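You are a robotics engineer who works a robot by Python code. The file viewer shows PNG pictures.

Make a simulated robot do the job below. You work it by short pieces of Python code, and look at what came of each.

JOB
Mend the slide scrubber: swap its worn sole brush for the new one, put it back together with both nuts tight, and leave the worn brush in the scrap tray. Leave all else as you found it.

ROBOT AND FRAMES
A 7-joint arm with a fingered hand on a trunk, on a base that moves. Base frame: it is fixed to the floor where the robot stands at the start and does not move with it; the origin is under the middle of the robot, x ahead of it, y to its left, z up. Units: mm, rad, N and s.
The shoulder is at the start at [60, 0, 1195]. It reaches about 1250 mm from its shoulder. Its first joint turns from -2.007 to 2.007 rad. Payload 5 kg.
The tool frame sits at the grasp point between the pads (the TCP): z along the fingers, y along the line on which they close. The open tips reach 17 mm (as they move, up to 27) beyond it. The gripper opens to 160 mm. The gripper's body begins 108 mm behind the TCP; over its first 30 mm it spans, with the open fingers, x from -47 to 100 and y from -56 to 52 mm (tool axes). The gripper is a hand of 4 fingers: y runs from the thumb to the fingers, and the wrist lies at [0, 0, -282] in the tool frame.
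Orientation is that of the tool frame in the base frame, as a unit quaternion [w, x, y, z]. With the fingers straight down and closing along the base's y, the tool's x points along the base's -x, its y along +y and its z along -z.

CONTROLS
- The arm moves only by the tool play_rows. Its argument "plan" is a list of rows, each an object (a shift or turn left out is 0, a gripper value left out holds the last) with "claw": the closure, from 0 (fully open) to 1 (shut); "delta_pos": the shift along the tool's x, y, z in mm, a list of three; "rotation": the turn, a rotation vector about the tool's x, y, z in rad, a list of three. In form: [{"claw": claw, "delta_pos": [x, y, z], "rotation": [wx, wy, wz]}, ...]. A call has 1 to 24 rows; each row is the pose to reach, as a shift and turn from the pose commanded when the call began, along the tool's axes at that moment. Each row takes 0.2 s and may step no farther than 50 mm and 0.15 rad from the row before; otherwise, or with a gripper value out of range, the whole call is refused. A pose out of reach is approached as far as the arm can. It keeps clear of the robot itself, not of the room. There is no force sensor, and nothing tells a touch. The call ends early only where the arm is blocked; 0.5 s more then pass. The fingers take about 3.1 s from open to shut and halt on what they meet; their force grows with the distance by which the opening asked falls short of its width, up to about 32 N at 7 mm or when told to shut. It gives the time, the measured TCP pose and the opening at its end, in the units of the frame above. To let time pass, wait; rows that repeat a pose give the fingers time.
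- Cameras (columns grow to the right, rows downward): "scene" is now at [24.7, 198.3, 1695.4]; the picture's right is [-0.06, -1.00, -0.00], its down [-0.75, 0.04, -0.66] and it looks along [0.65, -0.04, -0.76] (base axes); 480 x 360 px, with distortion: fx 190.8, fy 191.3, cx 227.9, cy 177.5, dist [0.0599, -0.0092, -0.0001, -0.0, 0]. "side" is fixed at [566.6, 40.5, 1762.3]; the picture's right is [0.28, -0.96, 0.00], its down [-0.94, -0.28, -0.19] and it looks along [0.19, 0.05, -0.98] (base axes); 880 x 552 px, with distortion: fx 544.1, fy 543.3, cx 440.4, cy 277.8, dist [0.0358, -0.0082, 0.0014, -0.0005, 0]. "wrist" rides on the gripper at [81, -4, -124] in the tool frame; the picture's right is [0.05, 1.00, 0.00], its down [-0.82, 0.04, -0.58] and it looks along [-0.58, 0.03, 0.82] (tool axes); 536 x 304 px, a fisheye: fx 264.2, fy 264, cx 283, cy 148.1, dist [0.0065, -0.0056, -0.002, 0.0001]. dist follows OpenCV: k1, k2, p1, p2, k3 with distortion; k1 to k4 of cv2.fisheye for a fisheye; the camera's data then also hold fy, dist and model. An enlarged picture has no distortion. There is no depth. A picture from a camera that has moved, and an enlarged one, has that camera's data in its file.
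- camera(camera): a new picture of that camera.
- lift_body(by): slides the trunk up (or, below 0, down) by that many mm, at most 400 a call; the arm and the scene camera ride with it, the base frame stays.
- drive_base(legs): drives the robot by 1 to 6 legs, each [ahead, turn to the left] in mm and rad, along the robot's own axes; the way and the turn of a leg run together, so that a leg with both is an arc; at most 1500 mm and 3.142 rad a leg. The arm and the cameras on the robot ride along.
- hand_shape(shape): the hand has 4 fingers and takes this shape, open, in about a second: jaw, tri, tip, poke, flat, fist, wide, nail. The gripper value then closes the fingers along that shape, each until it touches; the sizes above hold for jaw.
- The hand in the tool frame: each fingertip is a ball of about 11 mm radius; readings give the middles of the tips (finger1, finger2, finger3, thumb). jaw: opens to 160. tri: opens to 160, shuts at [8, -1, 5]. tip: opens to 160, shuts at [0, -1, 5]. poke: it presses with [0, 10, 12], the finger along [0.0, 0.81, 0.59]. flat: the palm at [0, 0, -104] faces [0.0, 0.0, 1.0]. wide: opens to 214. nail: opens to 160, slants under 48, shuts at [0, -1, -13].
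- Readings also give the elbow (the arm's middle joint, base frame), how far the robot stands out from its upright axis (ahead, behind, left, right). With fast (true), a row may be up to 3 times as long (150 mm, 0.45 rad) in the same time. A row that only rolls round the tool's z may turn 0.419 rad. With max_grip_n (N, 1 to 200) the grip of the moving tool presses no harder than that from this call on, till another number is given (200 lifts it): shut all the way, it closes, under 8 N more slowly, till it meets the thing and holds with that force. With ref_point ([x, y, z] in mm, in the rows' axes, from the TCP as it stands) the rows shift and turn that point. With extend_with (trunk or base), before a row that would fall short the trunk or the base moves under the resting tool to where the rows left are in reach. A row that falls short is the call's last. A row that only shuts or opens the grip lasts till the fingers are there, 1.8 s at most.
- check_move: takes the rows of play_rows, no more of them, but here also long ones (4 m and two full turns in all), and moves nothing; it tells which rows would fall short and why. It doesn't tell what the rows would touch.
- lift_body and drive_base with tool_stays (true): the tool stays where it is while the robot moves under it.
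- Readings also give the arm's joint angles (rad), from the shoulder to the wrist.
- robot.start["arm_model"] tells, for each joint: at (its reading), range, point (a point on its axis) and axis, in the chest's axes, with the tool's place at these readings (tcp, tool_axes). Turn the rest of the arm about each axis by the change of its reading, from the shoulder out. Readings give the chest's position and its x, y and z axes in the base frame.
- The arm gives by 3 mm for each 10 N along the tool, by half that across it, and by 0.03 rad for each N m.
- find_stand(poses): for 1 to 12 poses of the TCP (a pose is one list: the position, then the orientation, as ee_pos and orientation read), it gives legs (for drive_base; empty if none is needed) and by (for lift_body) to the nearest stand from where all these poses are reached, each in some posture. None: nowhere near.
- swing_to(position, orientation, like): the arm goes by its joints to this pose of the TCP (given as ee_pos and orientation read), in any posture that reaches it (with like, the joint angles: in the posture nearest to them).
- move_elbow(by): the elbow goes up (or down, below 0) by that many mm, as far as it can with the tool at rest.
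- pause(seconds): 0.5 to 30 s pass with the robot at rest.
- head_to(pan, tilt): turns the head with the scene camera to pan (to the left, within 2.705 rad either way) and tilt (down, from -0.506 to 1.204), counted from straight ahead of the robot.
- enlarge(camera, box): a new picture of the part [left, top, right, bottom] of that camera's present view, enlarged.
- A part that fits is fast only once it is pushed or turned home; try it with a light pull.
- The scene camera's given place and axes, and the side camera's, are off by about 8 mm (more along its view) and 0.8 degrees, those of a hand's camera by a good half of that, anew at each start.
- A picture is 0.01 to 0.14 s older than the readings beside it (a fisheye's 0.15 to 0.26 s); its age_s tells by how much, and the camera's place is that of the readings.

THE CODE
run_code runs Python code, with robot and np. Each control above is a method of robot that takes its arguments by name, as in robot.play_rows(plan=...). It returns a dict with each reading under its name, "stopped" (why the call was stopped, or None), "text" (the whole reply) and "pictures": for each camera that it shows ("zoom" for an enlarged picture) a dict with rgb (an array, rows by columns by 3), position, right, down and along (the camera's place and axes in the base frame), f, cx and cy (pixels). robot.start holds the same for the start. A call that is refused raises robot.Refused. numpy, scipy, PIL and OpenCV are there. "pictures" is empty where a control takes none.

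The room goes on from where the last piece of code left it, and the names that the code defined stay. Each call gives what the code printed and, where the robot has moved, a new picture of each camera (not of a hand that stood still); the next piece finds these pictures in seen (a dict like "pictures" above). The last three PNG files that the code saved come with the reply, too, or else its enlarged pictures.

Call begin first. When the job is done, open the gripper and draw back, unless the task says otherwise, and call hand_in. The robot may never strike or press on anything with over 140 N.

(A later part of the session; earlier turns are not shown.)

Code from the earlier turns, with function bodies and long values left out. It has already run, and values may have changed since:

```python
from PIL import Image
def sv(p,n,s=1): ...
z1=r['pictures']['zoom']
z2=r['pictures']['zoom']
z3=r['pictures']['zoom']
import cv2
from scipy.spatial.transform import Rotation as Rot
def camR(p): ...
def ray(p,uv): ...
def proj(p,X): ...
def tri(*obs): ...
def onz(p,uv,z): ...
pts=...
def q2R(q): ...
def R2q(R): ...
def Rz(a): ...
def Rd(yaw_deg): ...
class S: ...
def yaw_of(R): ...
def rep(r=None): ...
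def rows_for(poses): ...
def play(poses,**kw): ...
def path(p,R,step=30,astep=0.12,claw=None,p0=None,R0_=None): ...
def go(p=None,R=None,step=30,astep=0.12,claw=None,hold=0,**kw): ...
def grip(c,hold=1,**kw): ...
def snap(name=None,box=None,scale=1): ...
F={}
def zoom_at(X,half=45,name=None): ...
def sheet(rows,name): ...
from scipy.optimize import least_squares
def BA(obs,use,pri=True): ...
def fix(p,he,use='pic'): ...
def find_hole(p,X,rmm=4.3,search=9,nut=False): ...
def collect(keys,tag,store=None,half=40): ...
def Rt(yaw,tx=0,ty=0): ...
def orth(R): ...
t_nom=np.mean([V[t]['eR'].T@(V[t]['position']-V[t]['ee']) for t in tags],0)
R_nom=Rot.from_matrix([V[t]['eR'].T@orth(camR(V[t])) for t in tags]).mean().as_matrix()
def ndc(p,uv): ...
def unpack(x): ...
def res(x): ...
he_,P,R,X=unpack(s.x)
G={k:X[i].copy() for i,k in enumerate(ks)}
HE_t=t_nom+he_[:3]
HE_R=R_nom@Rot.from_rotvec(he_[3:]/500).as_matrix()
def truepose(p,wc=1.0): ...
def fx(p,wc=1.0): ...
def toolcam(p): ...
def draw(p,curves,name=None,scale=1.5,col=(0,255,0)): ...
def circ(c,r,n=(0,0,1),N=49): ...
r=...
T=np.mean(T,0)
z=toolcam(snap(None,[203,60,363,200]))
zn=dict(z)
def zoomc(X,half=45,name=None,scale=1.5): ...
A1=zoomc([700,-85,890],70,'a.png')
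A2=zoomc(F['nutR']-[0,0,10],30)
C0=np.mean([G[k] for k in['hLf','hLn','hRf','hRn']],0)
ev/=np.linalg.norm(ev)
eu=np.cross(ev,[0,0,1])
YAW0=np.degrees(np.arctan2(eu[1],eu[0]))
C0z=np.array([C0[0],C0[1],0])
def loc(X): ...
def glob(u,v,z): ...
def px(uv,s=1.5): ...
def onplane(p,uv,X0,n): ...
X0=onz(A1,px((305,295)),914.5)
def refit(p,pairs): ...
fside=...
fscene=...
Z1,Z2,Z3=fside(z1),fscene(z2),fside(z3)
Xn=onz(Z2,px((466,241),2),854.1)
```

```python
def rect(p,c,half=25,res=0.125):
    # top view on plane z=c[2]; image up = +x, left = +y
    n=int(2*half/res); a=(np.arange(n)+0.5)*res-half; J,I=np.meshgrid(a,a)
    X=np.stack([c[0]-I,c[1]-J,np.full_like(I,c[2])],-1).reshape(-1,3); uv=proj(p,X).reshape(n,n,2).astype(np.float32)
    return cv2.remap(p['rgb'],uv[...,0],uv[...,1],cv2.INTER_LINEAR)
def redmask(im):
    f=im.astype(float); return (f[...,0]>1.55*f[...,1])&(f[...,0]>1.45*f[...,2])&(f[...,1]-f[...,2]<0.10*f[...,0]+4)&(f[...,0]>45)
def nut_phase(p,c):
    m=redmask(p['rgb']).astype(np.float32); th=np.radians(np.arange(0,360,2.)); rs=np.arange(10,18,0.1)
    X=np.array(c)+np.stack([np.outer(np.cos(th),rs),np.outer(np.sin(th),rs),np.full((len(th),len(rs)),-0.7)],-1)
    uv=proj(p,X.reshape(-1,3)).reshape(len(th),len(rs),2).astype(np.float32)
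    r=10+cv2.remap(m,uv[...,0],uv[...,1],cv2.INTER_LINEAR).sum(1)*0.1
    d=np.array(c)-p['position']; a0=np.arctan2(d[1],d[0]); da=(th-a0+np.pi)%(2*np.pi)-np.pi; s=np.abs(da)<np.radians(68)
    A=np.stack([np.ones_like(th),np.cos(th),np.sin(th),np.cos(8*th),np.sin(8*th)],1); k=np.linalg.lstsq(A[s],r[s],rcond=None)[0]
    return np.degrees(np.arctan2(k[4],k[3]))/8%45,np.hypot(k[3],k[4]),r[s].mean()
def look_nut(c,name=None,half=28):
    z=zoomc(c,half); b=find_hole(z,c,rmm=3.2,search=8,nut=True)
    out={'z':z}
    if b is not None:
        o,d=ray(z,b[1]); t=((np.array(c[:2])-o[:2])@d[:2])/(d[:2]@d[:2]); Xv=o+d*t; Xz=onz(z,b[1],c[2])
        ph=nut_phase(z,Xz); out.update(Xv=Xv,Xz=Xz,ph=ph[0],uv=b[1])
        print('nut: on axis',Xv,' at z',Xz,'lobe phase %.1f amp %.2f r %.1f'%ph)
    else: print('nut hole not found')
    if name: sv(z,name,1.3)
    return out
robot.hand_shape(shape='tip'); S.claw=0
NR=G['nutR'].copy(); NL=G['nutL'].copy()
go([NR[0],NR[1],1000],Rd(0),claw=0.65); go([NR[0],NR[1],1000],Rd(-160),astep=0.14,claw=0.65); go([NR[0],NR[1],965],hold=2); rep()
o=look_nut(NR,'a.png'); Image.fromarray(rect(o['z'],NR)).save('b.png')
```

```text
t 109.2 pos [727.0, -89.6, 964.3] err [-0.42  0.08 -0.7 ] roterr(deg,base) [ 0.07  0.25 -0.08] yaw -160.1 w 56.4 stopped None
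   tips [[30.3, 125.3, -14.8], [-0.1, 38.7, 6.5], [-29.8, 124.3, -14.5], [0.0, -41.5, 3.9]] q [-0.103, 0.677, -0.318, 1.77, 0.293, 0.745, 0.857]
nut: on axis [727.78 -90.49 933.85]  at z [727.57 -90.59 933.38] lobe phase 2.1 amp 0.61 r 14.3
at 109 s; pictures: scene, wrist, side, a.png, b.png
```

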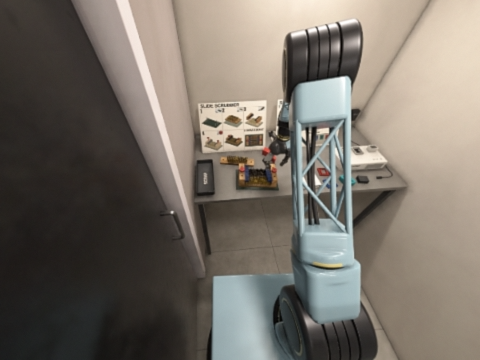

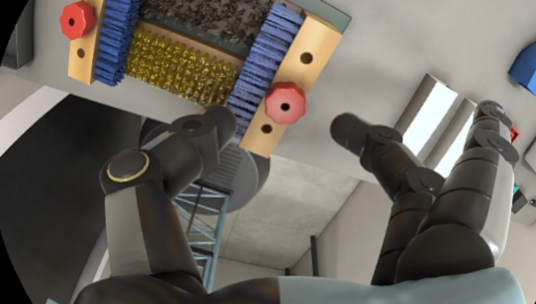

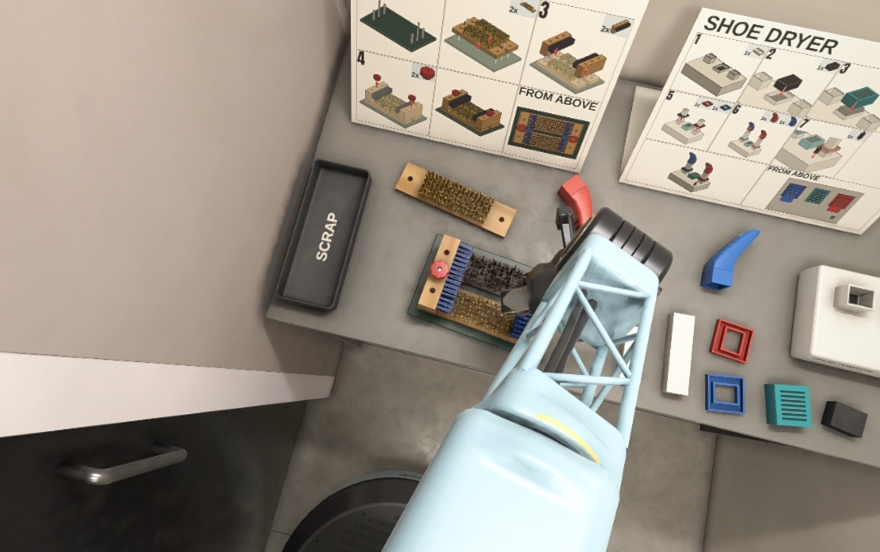

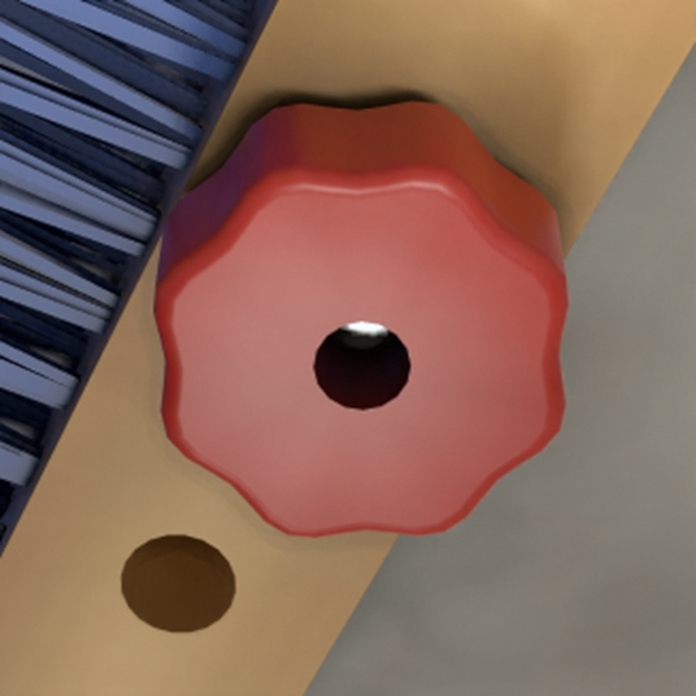

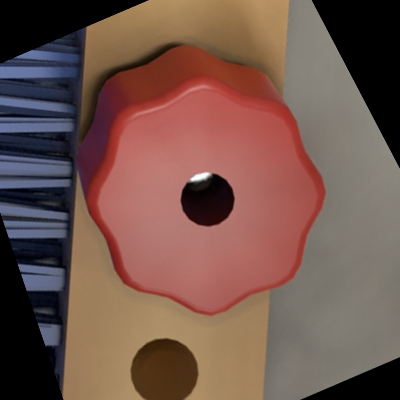

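```python
go([NR[0],NR[1],950],Rd(-200.4),astep=0.14,claw=0.72); go([NR[0],NR[1],934],step=6,hold=2); rep()
o=look_nut(NR,'a.png',half=55)
r=robot.enlarge(camera='scene',box=[235,140,315,200]); sv(r['pictures']['zoom'],'b.png',1.6)
```

```text
t 111.8 pos [725.9, -87.6, 934.3] err [-1.52  2.08  0.3 ] roterr(deg,base) [-0.09  0.13  0.25] yaw 159.9 w 45.5 stopped None
   tips [[30.3, 125.3, -14.8], [-0.4, 33.6, 5.4], [-29.8, 124.3, -14.5], [0.6, -34.8, 3.5]] q [-0.211, 0.749, -0.466, 1.777, 0.475, 0.73, 1.415]
nut: on axis [727.31 -90.08 932.75]  at z [727.68 -90.18 933.38] lobe phase 1.9 amp 0.63 r 14.3
at 112 s; pictures: scene, wrist, side, a.png, b.png
```

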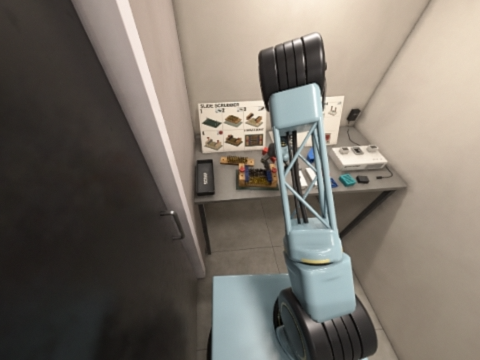

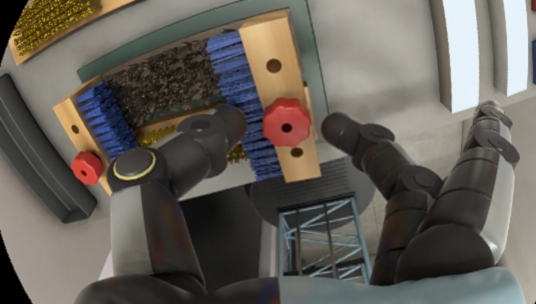

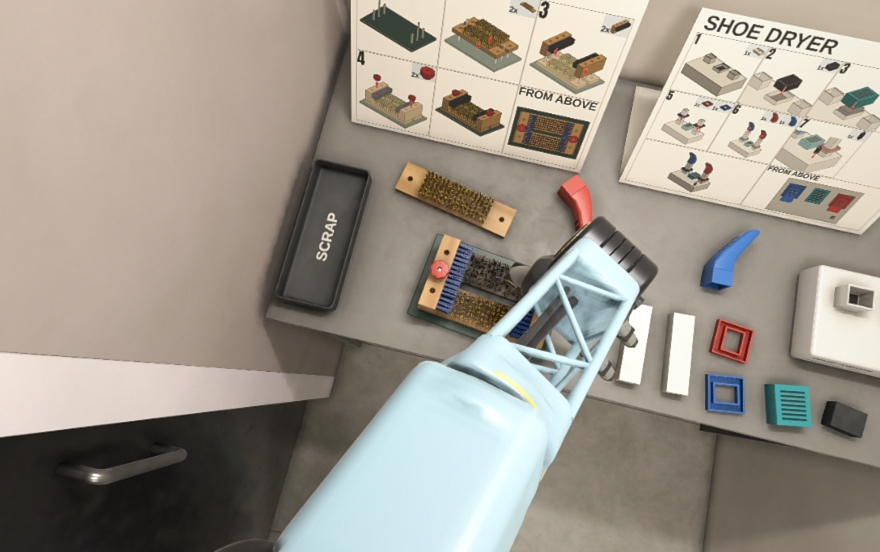

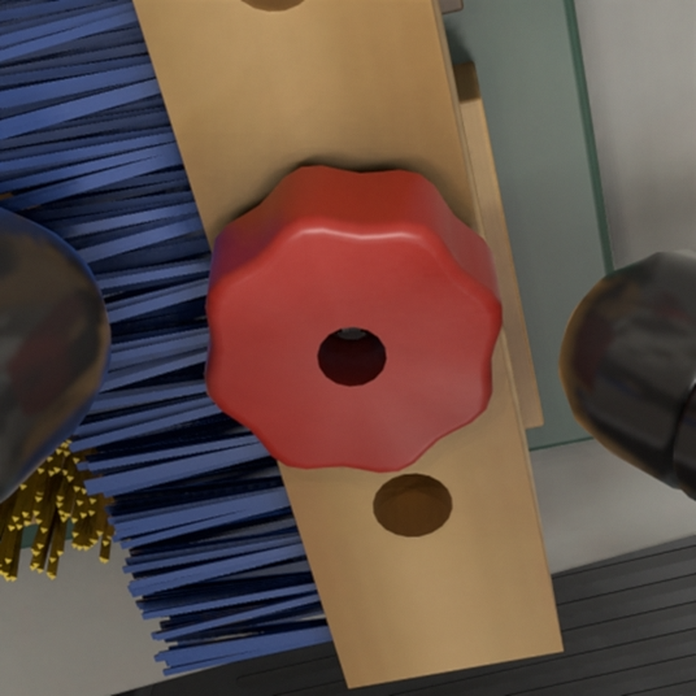

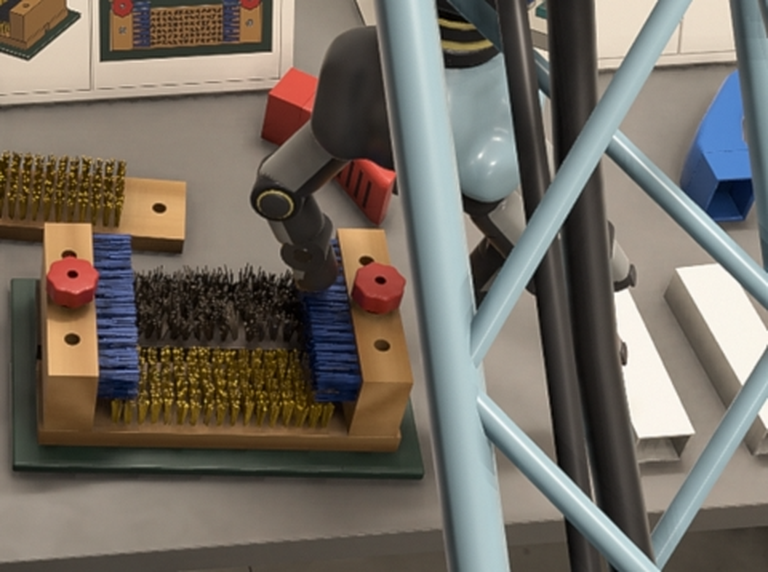

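```python
def in_tool(c_guess,half=40,name=None,zt=None,rmm=3.2):
    # nut hole as seen in the tool frame
    rw=toolcam(snap()); uv=proj(rw,c_guess)[0]
    l=int(np.clip(uv[0]-half,0,536-2*half)); t=int(np.clip(uv[1]-half,0,304-2*half))
    zraw=snap(name,[l,t,l+2*half,t+2*half],1.3); z=toolcam(zraw)
    b=find_hole(z,np.array(c_guess,float),rmm=rmm,search=9,nut=True)
    if b is None: print('no hole'); return None
    o,d=ray(z,b[1]); X=onz(z,b[1],c_guess[2]); Xx=o+d*(0-o[0])/d[0]
    print('tool: at z',X,' at x=0',Xx,'size %.2f %.2f'%b[2:]); return X,Xx,zraw
in_tool([0,0,0.6])
grip(1.0,3,max_grip_n=30); rep(); in_tool([0,0,0.6]); o=look_nut(NR,'a.png',half=55)
go(None,Rd(-170.4),astep=0.06,hold=2); rep(); in_tool([0,0,0.6]); o=look_nut(NR,'b.png',half=55)
```

```text
tool: at z [1.68 1.45 0.6 ]  at x=0 [0.   1.59 3.37] size 5.71 6.71
t 114.1 pos [727.1, -88.6, 934.1] err [-0.32  1.08  0.1 ] roterr(deg,base) [-0.18  0.27  0.25] yaw 159.9 w 23.5 stopped None
   tips [[29.7, 105.1, -0.3], [-0.1, 21.6, 6.9], [-30.1, 105.9, -0.3], [-0.2, -22.1, 3.1]] q [-0.213, 0.75, -0.468, 1.777, 0.473, 0.73, 1.417]
tool: at z [1.14 1.3  0.6 ]  at x=0 [0.   1.38 2.47] size 5.70 6.73
nut: on axis [727.24 -90.33 932.6 ]  at z [727.7  -90.46 933.38] lobe phase 1.8 amp 0.60 r 14.3
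t 116.5 pos [727.5, -89.4, 933.2] err [ 0.08  0.28 -0.8 ] roterr(deg,base) [-0.01  0.11  0.16] yaw -170.2 w 23.5 stopped None
   tips [[29.8, 95.5, 5.1], [-0.1, 21.6, 6.9], [-29.6, 98.6, 3.9], [-0.2, -22.1, 3.1]] q [-0.115, 0.724, -0.337, 1.777, 0.347, 0.703, 0.99]
tool: at z [0.93 0.96 0.6 ]  at x=0 [0.   1.03 2.12] size 5.67 6.83
nut: on axis [727.66 -90.65 930.88]  at z [729.15 -90.28 933.38] lobe phase 32.2 amp 0.67 r 14.3
at 117 s; pictures: scene, wrist, side, a.png, b.png
```

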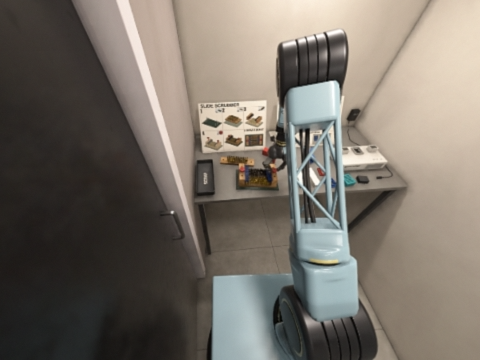

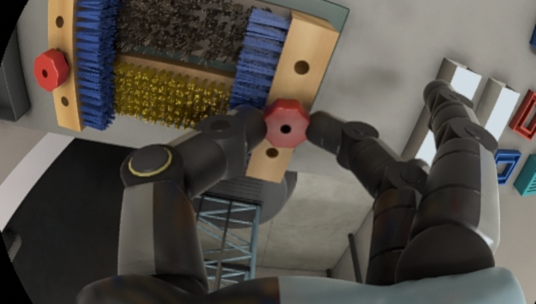

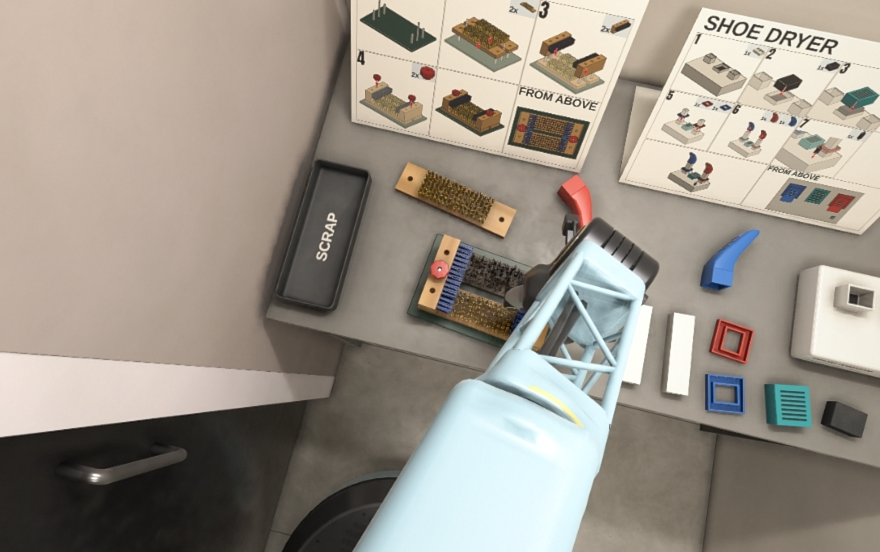

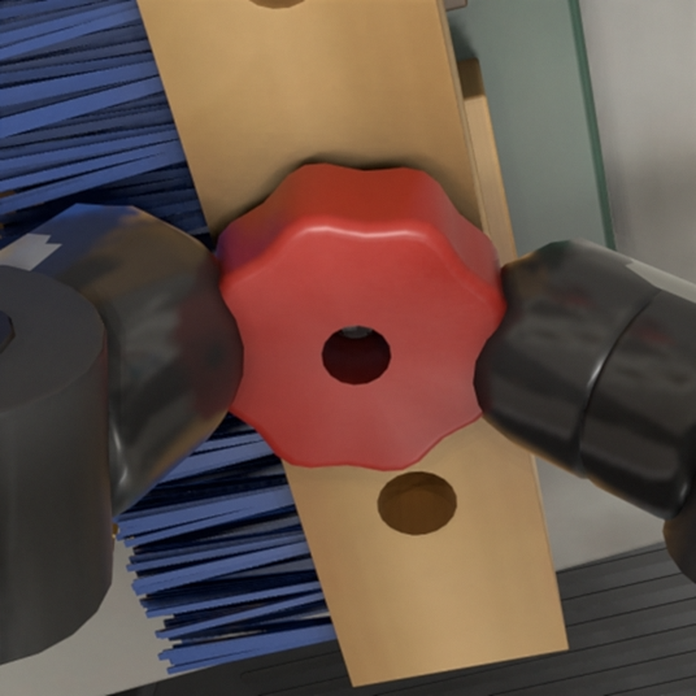

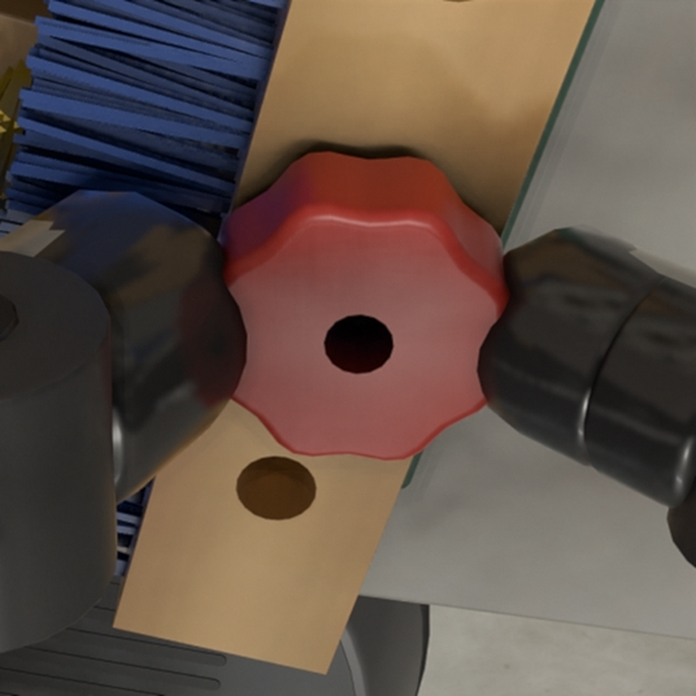

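```python
def turn(y0,y1,z1=None,astep=0.12,hold=2,xy=None,**kw):
    n=int(np.ceil(abs(np.radians(y1-y0))/astep)); p0=S.p.copy(); p1=p0.copy()
    if z1 is not None: p1[2]=z1
    if xy is not None: p1[:2]=xy
    ps=[(p0+(p1-p0)*k/n,Rd(y0+(y1-y0)*k/n),None) for k in range(1,n+1)]
    ps+=[ps[-1]]*hold
    for i in range(0,len(ps),20): play(ps[i:i+20],**kw)
    S.yaw=y1
def rel_nut(c,hs,name=None):
    # nut top relative to the block's two holes, in one picture
    z=zoomc(np.array(c)-[0,0,8],60); d=[]
    for k in hs:
        b=find_hole(z,F[k],search=7)
        if b is not None: d.append(onz(z,b[1],914.5)-F[k])
    b=find_hole(z,c,rmm=3.2,search=9,nut=True)
    if name: sv(z,name,1.3)
    print('block holes off',[x[:2] for x in d])
    if b is None: print('no nut hole'); return
    dd=np.mean(d,0) if d else np.zeros(3)
    o,dr=ray(z,b[1]); o=o-dd; t=((np.array(c[:2])-o[:2])@dr[:2])/(dr[:2]@dr[:2]); Xv=o+dr*t
    print('nut top',Xv,'phase %.1f %.2f %.1f'%nut_phase(z,Xv+dd)); return Xv
rel_nut(NR,['hRn','hRf'])
turn(-170.4,-110.4); rep(); in_tool([0,0,0.6]); rel_nut(NR,['hRn','hRf'],'a.png')
turn(-110.4,-50.4); rep(); in_tool([0,0,0.6]); rel_nut(NR,['hRn','hRf'],'b.png')
```

```text
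block holes off [array([ 1.9 , -0.65])]
nut top [727.4  -89.59 933.69] phase 32.3 0.74 14.3
t 118.8 pos [726.9, -90.1, 933.4] err [-0.52 -0.42 -0.6 ] roterr(deg,base) [ 0.13 -0.19 -0.12] yaw -110.5 w 23.5 stopped None
   tips [[29.8, 95.5, 5.1], [-0.1, 21.6, 6.9], [-29.6, 98.6, 3.9], [-0.2, -22.1, 3.1]] q [0.079, 0.696, -0.077, 1.78, 0.082, 0.667, 0.154]
tool: at z [0.96 0.96 0.6 ]  at x=0 [0.   1.03 2.18] size 5.80 6.74
block holes off []
nut top [727.96 -89.83 932.68] phase 2.3 0.69 14.4
t 121.1 pos [727.0, -92.3, 934.5] err [-0.42 -2.62  0.5 ] roterr(deg,base) [-0.3  -0.37  0.09] yaw -50.3 w 23.5 stopped None
   tips [[29.8, 95.5, 5.1], [-0.1, 21.6, 6.9], [-29.6, 98.6, 3.9], [-0.2, -22.1, 3.1]] q [0.269, 0.702, 0.18, 1.78, -0.194, 0.67, -0.672]
tool: at z [0.83 0.93 0.6 ]  at x=0 [0.   0.99 1.96] size 5.77 6.73
block holes off [array([0.09, 0.  ])]
nut top [727.62 -89.49 934.07] phase 17.1 0.63 14.2
at 121 s; pictures: scene, wrist, side, a.png, b.png
```

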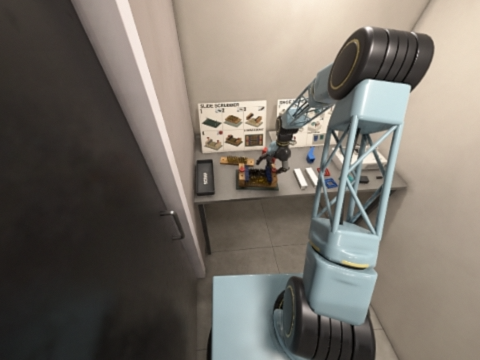

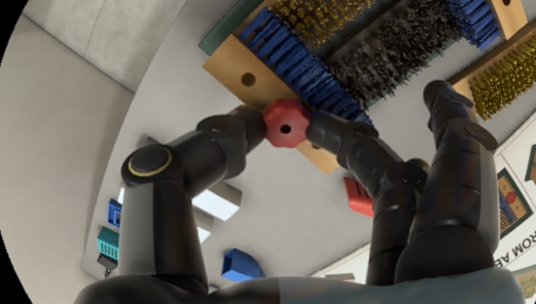

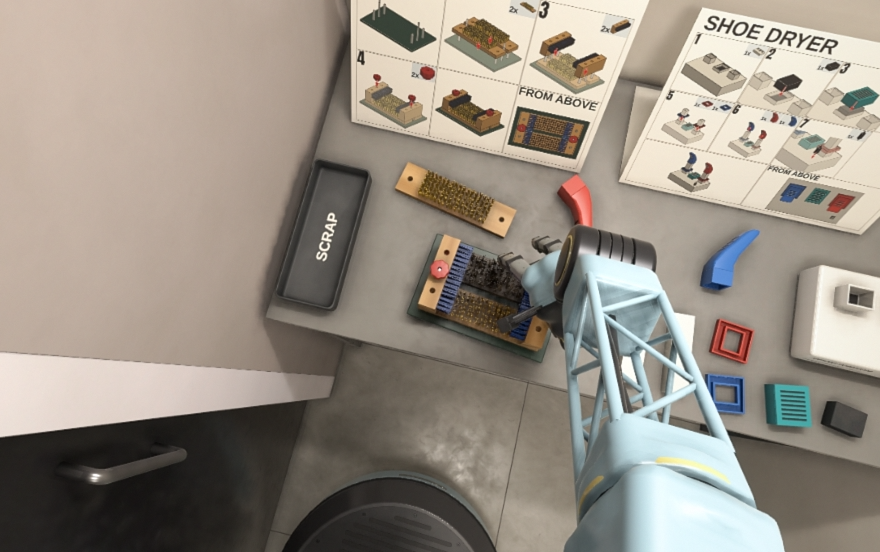

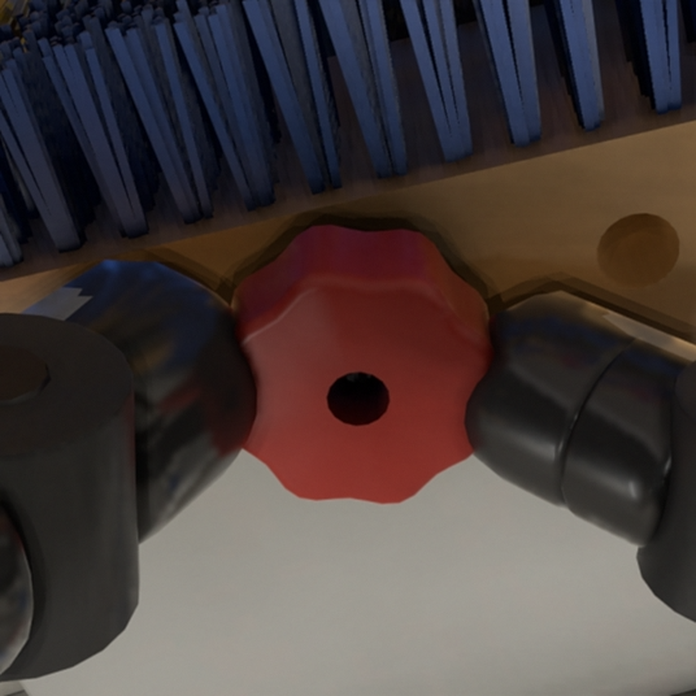

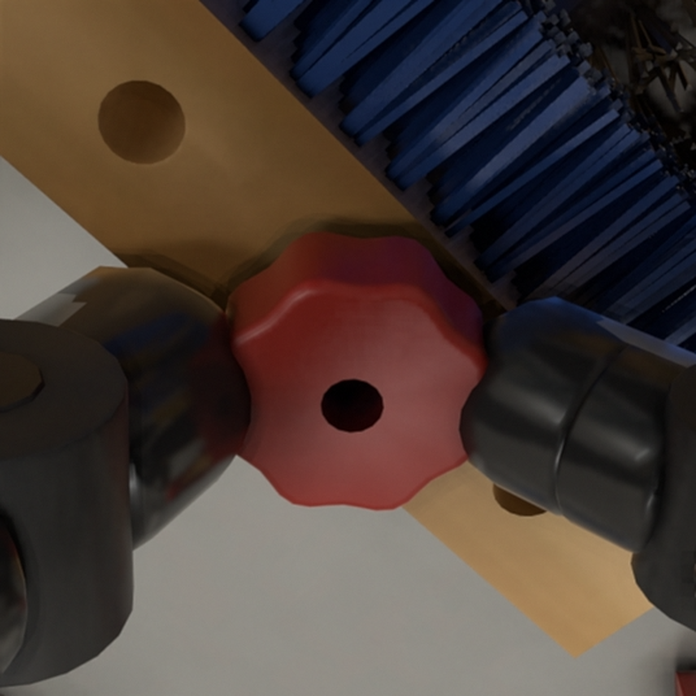

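```python
turn(-50.4,69.6,z1=935.0); rep(); in_tool([0,0,0.6]); rel_nut(NR,['hRn','hRf'])
grip(0.72,2); rep(); in_tool([0,0,0.6]); rel_nut(NR,['hRn','hRf'])
go(S.p+[0,0,6]); turn(69.6,-200.4,astep=0.35); go([NR[0],NR[1],935.5],hold=2); rep(); in_tool([0,0,0.6]); rel_nut(NR,['hRn','hRf'],'a.png')
```

```text
t 125.2 pos [728.8, -89.4, 933.5] err [ 1.38  0.28 -1.5 ] roterr(deg,base) [ 0.29 -0.22  0.2 ] yaw 69.8 w 23.3 stopped None
   tips [[29.8, 95.5, 5.1], [-0.1, 21.6, 6.9], [-29.6, 98.6, 3.9], [-0.2, -22.1, 3.1]] q [0.625, 0.817, 0.681, 1.777, -0.688, 0.799, -2.388]
tool: at z [1.05 0.78 0.6 ]  at x=0 [0.   0.86 2.33] size 5.60 6.71
block holes off []
nut top [727.38 -89.67 933.54] phase 2.6 0.65 14.4
t 127.1 pos [726.0, -89.8, 934.1] err [-1.42 -0.12 -0.9 ] roterr(deg,base) [ 0.22 -0.12  0.04] yaw 69.6 w 46.3 stopped None
   tips [[30.1, 124.4, -14.4], [-0.2, 33.2, 5.7], [-30.5, 124.5, -15.0], [-0.1, -35.1, 3.9]] q [0.625, 0.815, 0.679, 1.78, -0.688, 0.798, -2.384]
tool: at z [ 0.19 -0.99  0.6 ]  at x=0 [ 0.   -0.98  0.91] size 5.61 6.68
block holes off []
nut top [727.69 -89.76 933.36] phase 2.1 0.60 14.4
t 132.0 pos [724.9, -88.7, 935.0] err [-2.52  0.98 -0.5 ] roterr(deg,base) [ 0.09 -0.13  0.01] yaw 159.6 w 46.3 stopped None
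   tips [[30.5, 125.4, -14.6], [-0.2, 33.2, 5.7], [-30.5, 124.5, -15.0], [-0.1, -35.1, 3.9]] q [-0.206, 0.745, -0.463, 1.78, 0.475, 0.728, 1.412]
tool: at z [0.86 0.15 0.6 ]  at x=0 [0.  0.2 2. ] size 5.69 6.69
block holes off [array([-0.91,  0.44]), array([-0.69,  0.38])]
nut top [727.41 -89.71 934.19] phase 1.3 0.64 14.3
at 132 s; pictures: scene, wrist, side, a.png
```

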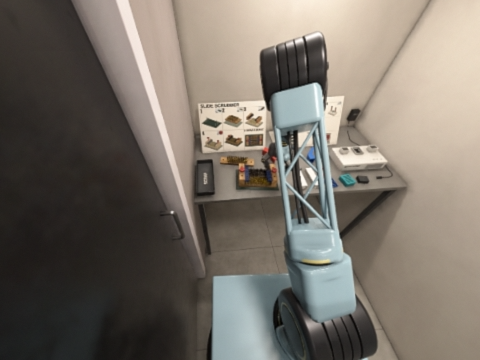

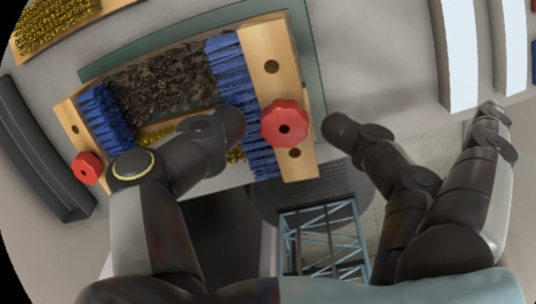

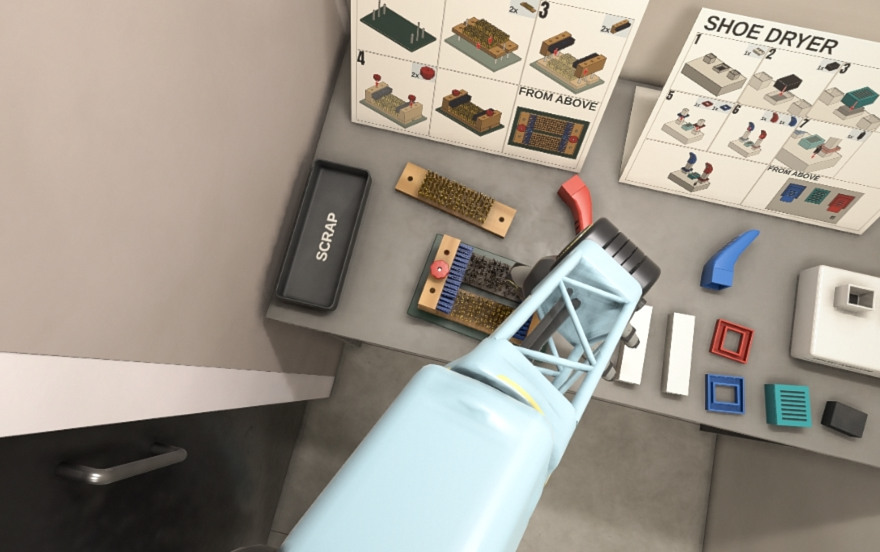

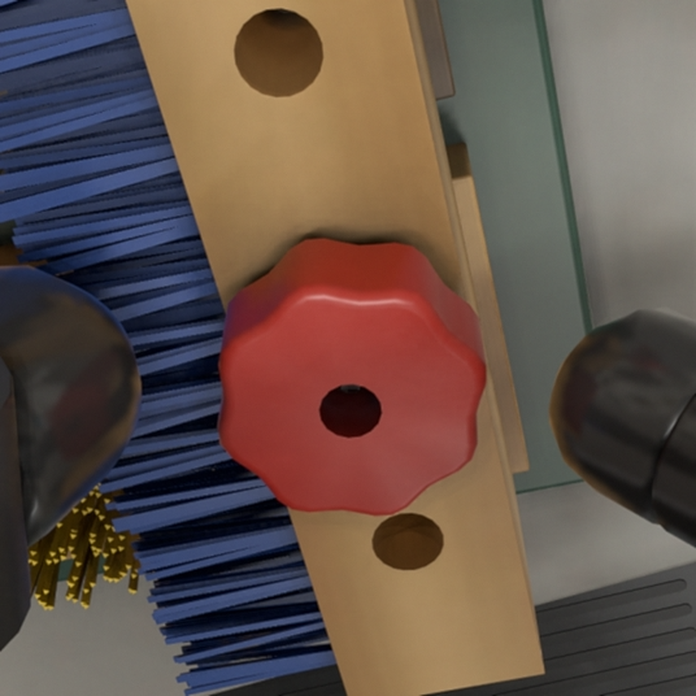

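```python
BOX=[203,30,363,190]
def nut_tool(zraw,zg=0.6):
    z=toolcam(zraw); b=find_hole(z,np.array([0,0,zg]),rmm=3.2,search=9,nut=True)
    if b is None: return None
    o,d=ray(z,b[1]); return o+d*(0-o[0])/d[0]
def bgshift(a,b,zpl=24.):
    # how far the hand moved along -z(tool) between two pictures, from the background flow
    ta=toolcam(a); ga=cv2.cvtColor(a['rgb'],cv2.COLOR_RGB2GRAY); gb=cv2.cvtColor(b['rgb'],cv2.COLOR_RGB2GRAY)
    f=a['rgb'].astype(int); m=((f[...,2]>f[...,0]+18)).astype(np.uint8); m=cv2.morphologyEx(m,cv2.MORPH_CLOSE,np.ones((9,9),np.uint8)); m=cv2.erode(m,np.ones((21,21),np.uint8))
    c=cv2.goodFeaturesToTrack(ga,80,0.03,8,mask=m)
    if c is None or len(c)<5: return np.nan
    c2,st,_=cv2.calcOpticalFlowPyrLK(ga,gb,c,None,winSize=(25,25),maxLevel=2); out=[]
    A=[];B=[]
    for p,q,s_ in zip(c[:,0],c2[:,0],st[:,0]):
        if not s_: continue
        X=onz(ta,p,zpl); J=proj(ta,X+[0,0,1])[0]-proj(ta,X)[0]; out.append((q-p)@J/(J@J))
    return float(np.median(out))
def pull_test(d=2.5):
    a=snap(None,BOX); p0=S.p.copy(); go(p0+[0,0,d],hold=2); b=snap(None,BOX)
    na,nb=nut_tool(a),nut_tool(b); h=bgshift(a,b)
    rise=h-(nb[2]-na[2]) if na is not None and nb is not None else np.nan
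    print('   pull: hand rose %.2f, nut rose %.2f'%(h,rise),'w',S.r['width']); return rise,p0
def unscrew_stroke(c,hs,top,y0,span=270):
    go([c[0],c[1],top+1.0],hold=1); grip(1.0,2,max_grip_n=25)
    turn(y0,y0+span,z1=top+1.0+span/360,astep=0.14)
    rise,p0=pull_test()
    if not rise<1.2: return None
    go(p0,hold=1); grip(0.72,1); go(S.p+[0,0,4]); turn(y0+span,y0,astep=0.35,hold=0); go([c[0],c[1],top+2.0],hold=2)
    X=rel_nut([c[0],c[1],top+0.75],hs,'a.png'); return X
top=934.2
for i in range(3):
    X=unscrew_stroke(NR,['hRn','hRf'],top,-200.4)
    if X is None: break
    top=X[2]
rep()
```

```text
pull: hand rose 0.54, nut rose 0.21 w 23.6
block holes off [array([-0.42,  0.21])]
nut top [727.45 -89.6  934.73] phase 1.3 0.68 14.4
   pull: hand rose 0.59, nut rose 0.11 w 24.0
block holes off [array([-0.2 , -2.06])]
nut top [727.45 -89.6  935.64] phase 1.0 0.67 14.2
   pull: hand rose 0.48, nut rose -0.03 w 22.6
block holes off [array([0.51, 0.3 ])]
nut top [727.46 -89.56 936.04] phase 0.8 0.69 14.4
t 188.0 pos [727.2, -90.0, 937.3] err [-0.22 -0.32 -0.34] roterr(deg,base) [0.   0.   0.12] yaw 159.7 w 45.3 stopped None
   tips [[30.3, 124.5, -14.6], [-0.3, 33.2, 6.4], [-30.0, 125.1, -14.8], [-0.6, -36.0, 3.8]] q [-0.188, 0.737, -0.44, 1.777, 0.445, 0.728, 1.436]
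at 188 s; pictures: scene, wrist, side, a.png
```

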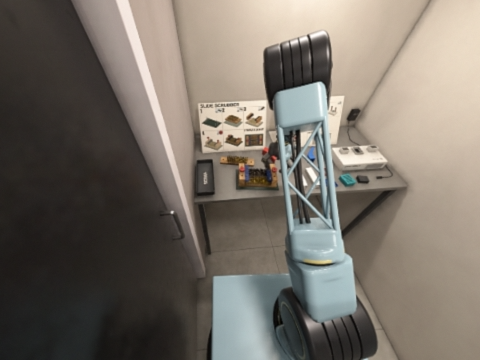

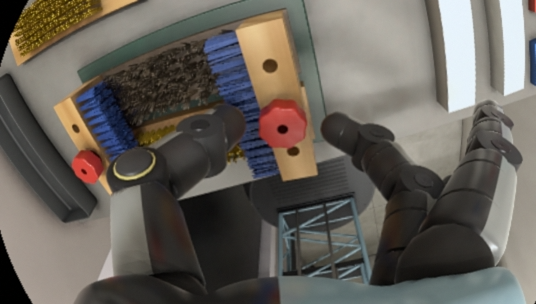

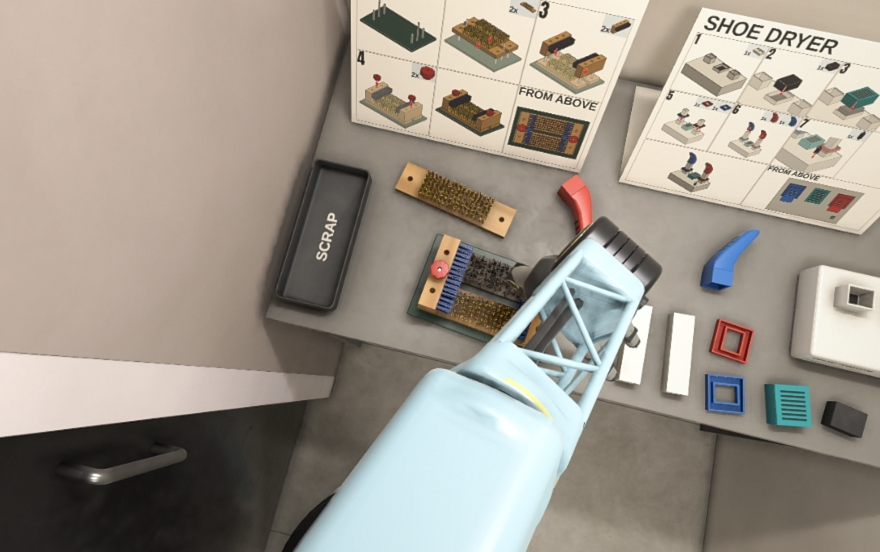

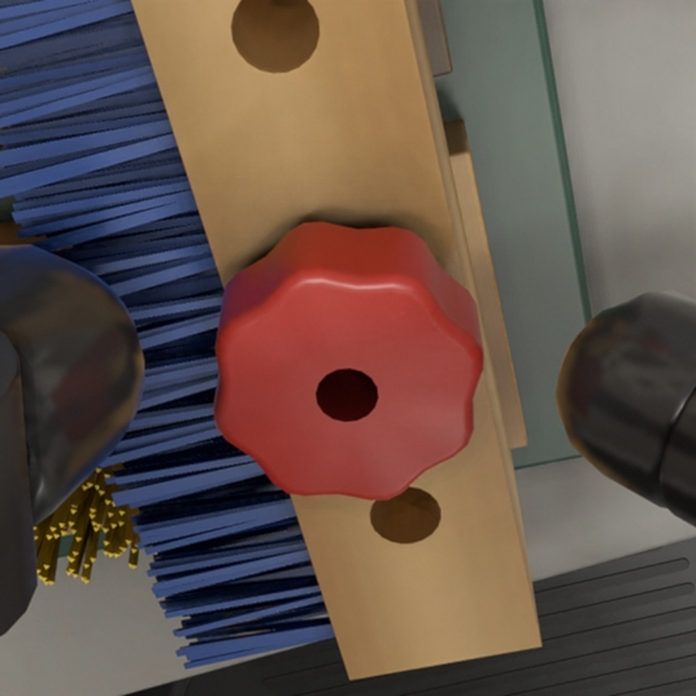

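```python
def rel_nut(c,hs,name=None):
    z=zoomc(np.array(c)-[0,0,8],66); d=[]
    for k in hs:
        b=find_hole(z,F[k],search=7)
        if b is not None: d.append(onz(z,b[1],914.5)-F[k])
    b=find_hole(z,c,rmm=3.2,search=9,nut=True)
    if name: sv(z,name,1.3)
    if b is None: print('no nut hole'); return
    dd=np.mean(d,0) if d else np.zeros(3)
    o,dr=ray(z,b[1]); o=o-dd; t=((np.array(c[:2])-o[:2])@dr[:2])/(dr[:2]@dr[:2]); Xv=o+dr*t
    ph=nut_phase(z,Xv+dd); S.ph=ph[0]
    print('nut top',Xv,'phase %.1f %.2f %.1f'%ph,'holes off',[x[:2] for x in d]); return Xv
def valley(near): return near+((S.ph+22.5-near+22.5)%45-22.5)
nR=4; S.ph=0.8
for i in range(5):
    y0=valley(-200); turn(S.yaw,y0,hold=0) if abs(y0-S.yaw)>0.1 else None
    X=unscrew_stroke(NR,['hRn','hRf'],top,y0); nR+=1
    if X is None: break
    top=X[2]
print(nR); rep()
```

```text
pull: hand rose 0.60, nut rose 0.16 w 21.9
nut top [727.42 -89.69 937.07] phase 0.5 0.71 14.3 holes off [array([-0.41,  0.21])]
   pull: hand rose 0.51, nut rose 0.45 w 23.4
nut top [727.44 -89.62 937.78] phase 44.2 0.70 14.2 holes off [array([ 0.86, -0.66])]
   pull: hand rose 1.68, nut rose 1.68 w 24.7
7
t 237.6 pos [727.8, -89.4, 939.8] err [ 0.38  0.28 -2.23] roterr(deg,base) [-0.25 -0.03  0.02] yaw 66.7 w 24.7 stopped None
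   tips [[29.3, 96.4, 5.2], [0.2, 21.2, 4.6], [-30.0, 106.1, 0.4], [0.1, -24.2, 2.3]] q [0.644, 0.819, 0.716, 1.778, -0.719, 0.824, -2.307]
at 238 s; pictures: scene, wrist, side, a.png
```

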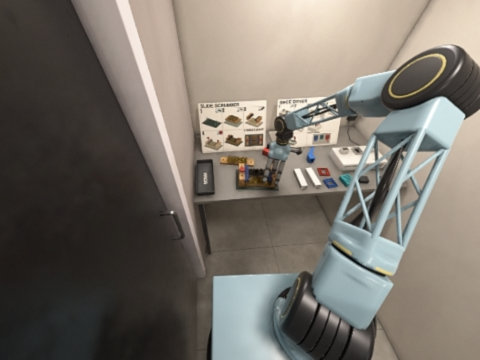

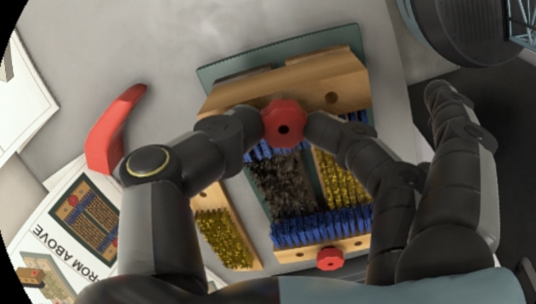

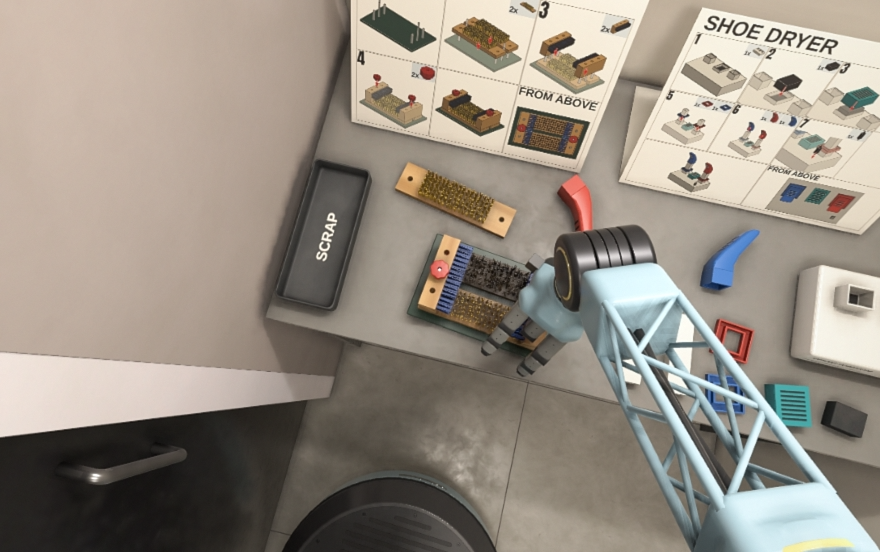

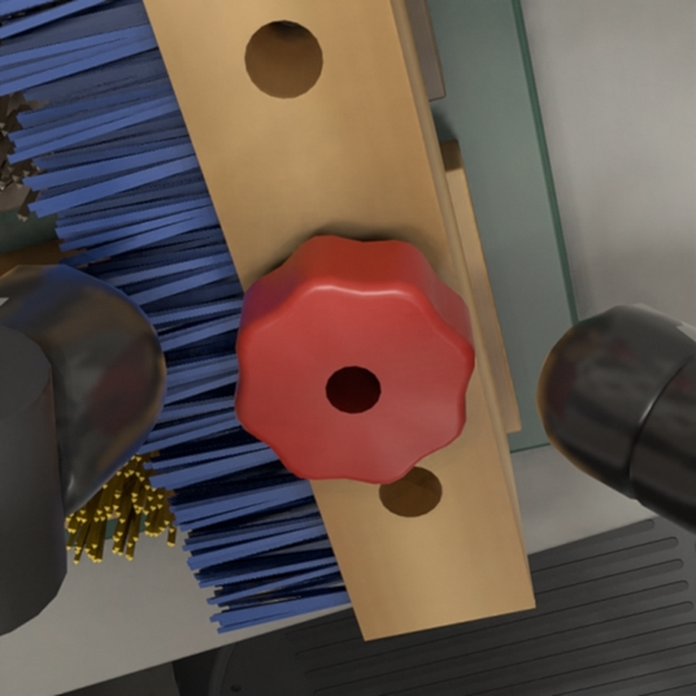

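```python
for i in range(4):
    rise,_=pull_test(2.5); rep()
    if not rise>1.2: break
snap('a.png',BOX,1.3)
r=robot.enlarge(camera='scene',box=[235,140,315,200]); sv(r['pictures']['zoom'],'b.png',1.6)
```

```text
pull: hand rose 2.66, nut rose 2.59 w 24.7
t 238.3 pos [727.6, -89.0, 944.1] err [ 0.18  0.68 -0.43] roterr(deg,base) [-0.25 -0.03  0.02] yaw 66.7 w 24.7 stopped None
   tips [[29.3, 96.4, 5.2], [0.2, 21.2, 4.6], [-30.0, 106.1, 0.4], [0.1, -24.2, 2.3]] q [0.646, 0.815, 0.719, 1.777, -0.716, 0.827, -2.309]
   pull: hand rose nan, nut rose nan w 24.7
t 239.0 pos [727.4, -88.7, 946.3] err [-0.02  0.98 -0.73] roterr(deg,base) [-0.25 -0.03  0.02] yaw 66.7 w 24.7 stopped None
   tips [[29.3, 96.4, 5.2], [0.2, 21.2, 4.6], [-30.0, 106.1, 0.4], [0.1, -24.2, 2.3]] q [0.648, 0.812, 0.721, 1.777, -0.712, 0.831, -2.311]
at 239 s; pictures: scene, wrist, side, a.png, b.png
```

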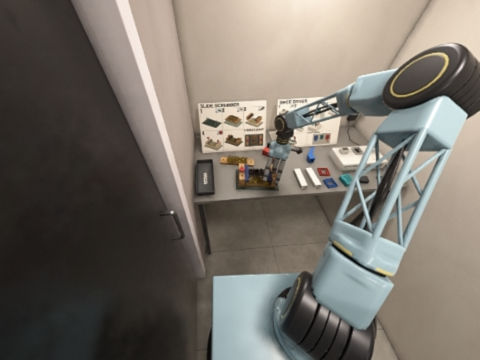

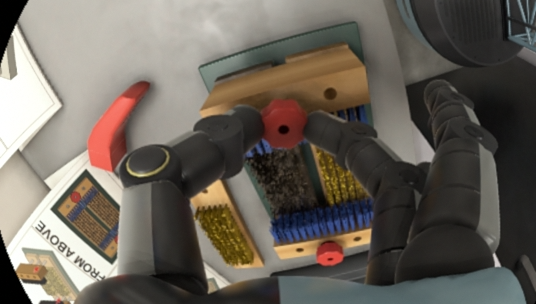

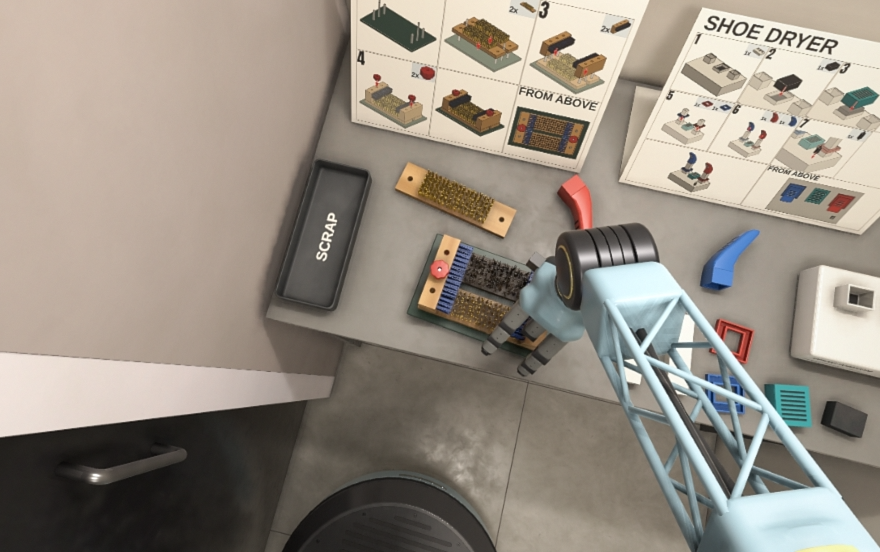

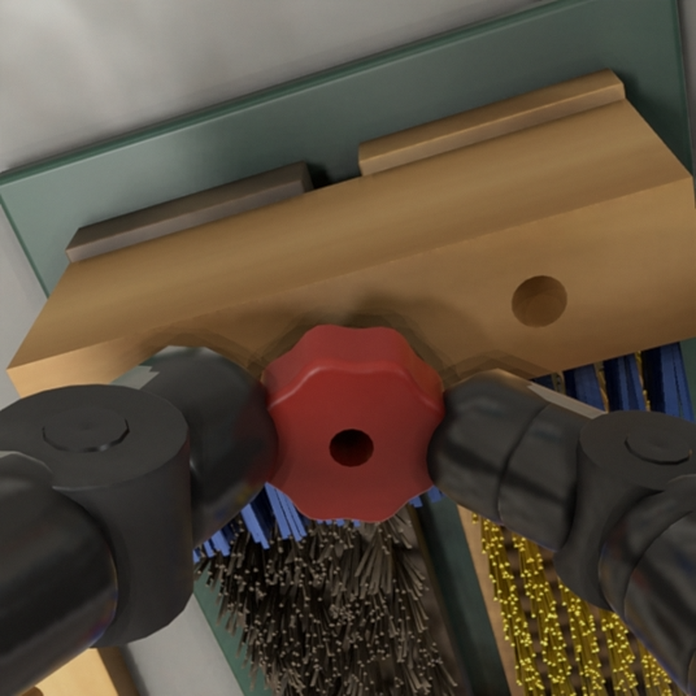

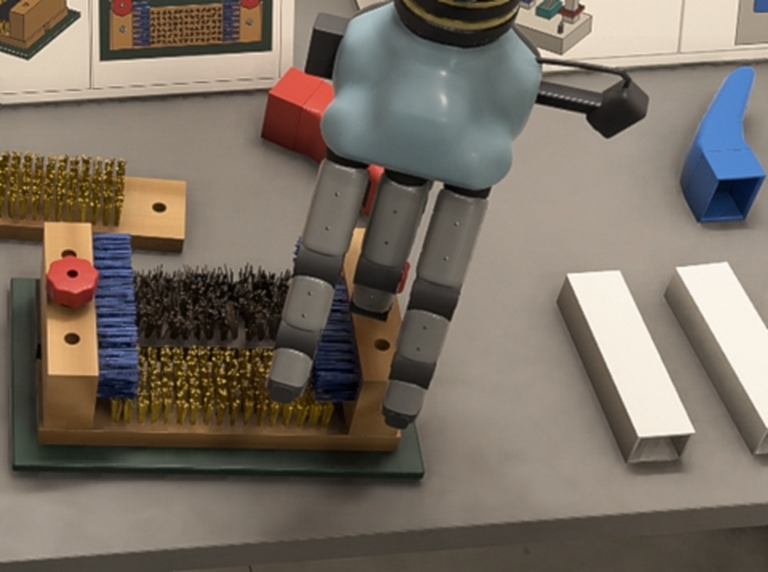

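```python
go(S.p+[0,0,12],step=4); go([NR[0],NR[1],985],hold=1); rep(); in_tool([0,0,0.6])
def topmap(p,z,name,x0=560,x1=1040,y0=-420,y1=400,s=1.3):
    xs=np.arange(x1,x0,-1/s); ys=np.arange(y1,y0,-1/s); Y,X=np.meshgrid(ys,xs)
    uv=proj(p,np.stack([X,Y,np.full_like(X,z)],-1).reshape(-1,3)).reshape(*X.shape,2).astype(np.float32)
    im=cv2.remap(p['rgb'],uv[...,0],uv[...,1],cv2.INTER_CUBIC)
    for x in range(600,x1,50):
        cv2.line(im,(0,int((x1-x)*s)),(im.shape[1],int((x1-x)*s)),(0,255,255) if x%100==0 else (0,160,160),1); cv2.putText(im,str(x),(2,int((x1-x)*s)-2),0,0.45,(255,255,0),1)
    for y in range(-400,y1,50):
        cv2.line(im,(int((y1-y)*s),0),(int((y1-y)*s),im.shape[0]),(0,255,255) if y%100==0 else (0,160,160),1); cv2.putText(im,str(y),(int((y1-y)*s)+2,12),0,0.45,(255,0,0),1)
    Image.fromarray(im).save(name)
SIDE0=fside(robot.start['pictures']['side']); topmap(SIDE0,842,'a.png')
zz=zoomc([727.4,-89.7,918],40,'b.png')
```

```text
t 240.8 pos [726.9, -89.6, 982.9] err [-0.52  0.08 -2.1 ] roterr(deg,base) [-0.25 -0.03  0.02] yaw 66.7 w 24.7 stopped None
   tips [[29.3, 96.4, 5.2], [0.2, 21.2, 4.6], [-30.0, 106.1, 0.4], [0.1, -24.2, 2.3]] q [0.672, 0.766, 0.756, 1.768, -0.672, 0.881, -2.342]
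tool: at z [ 0.62 -0.2   0.6 ]  at x=0 [ 0.   -0.17  1.62] size 5.45 6.08
at 241 s; pictures: scene, wrist, side, a.png, b.png
```

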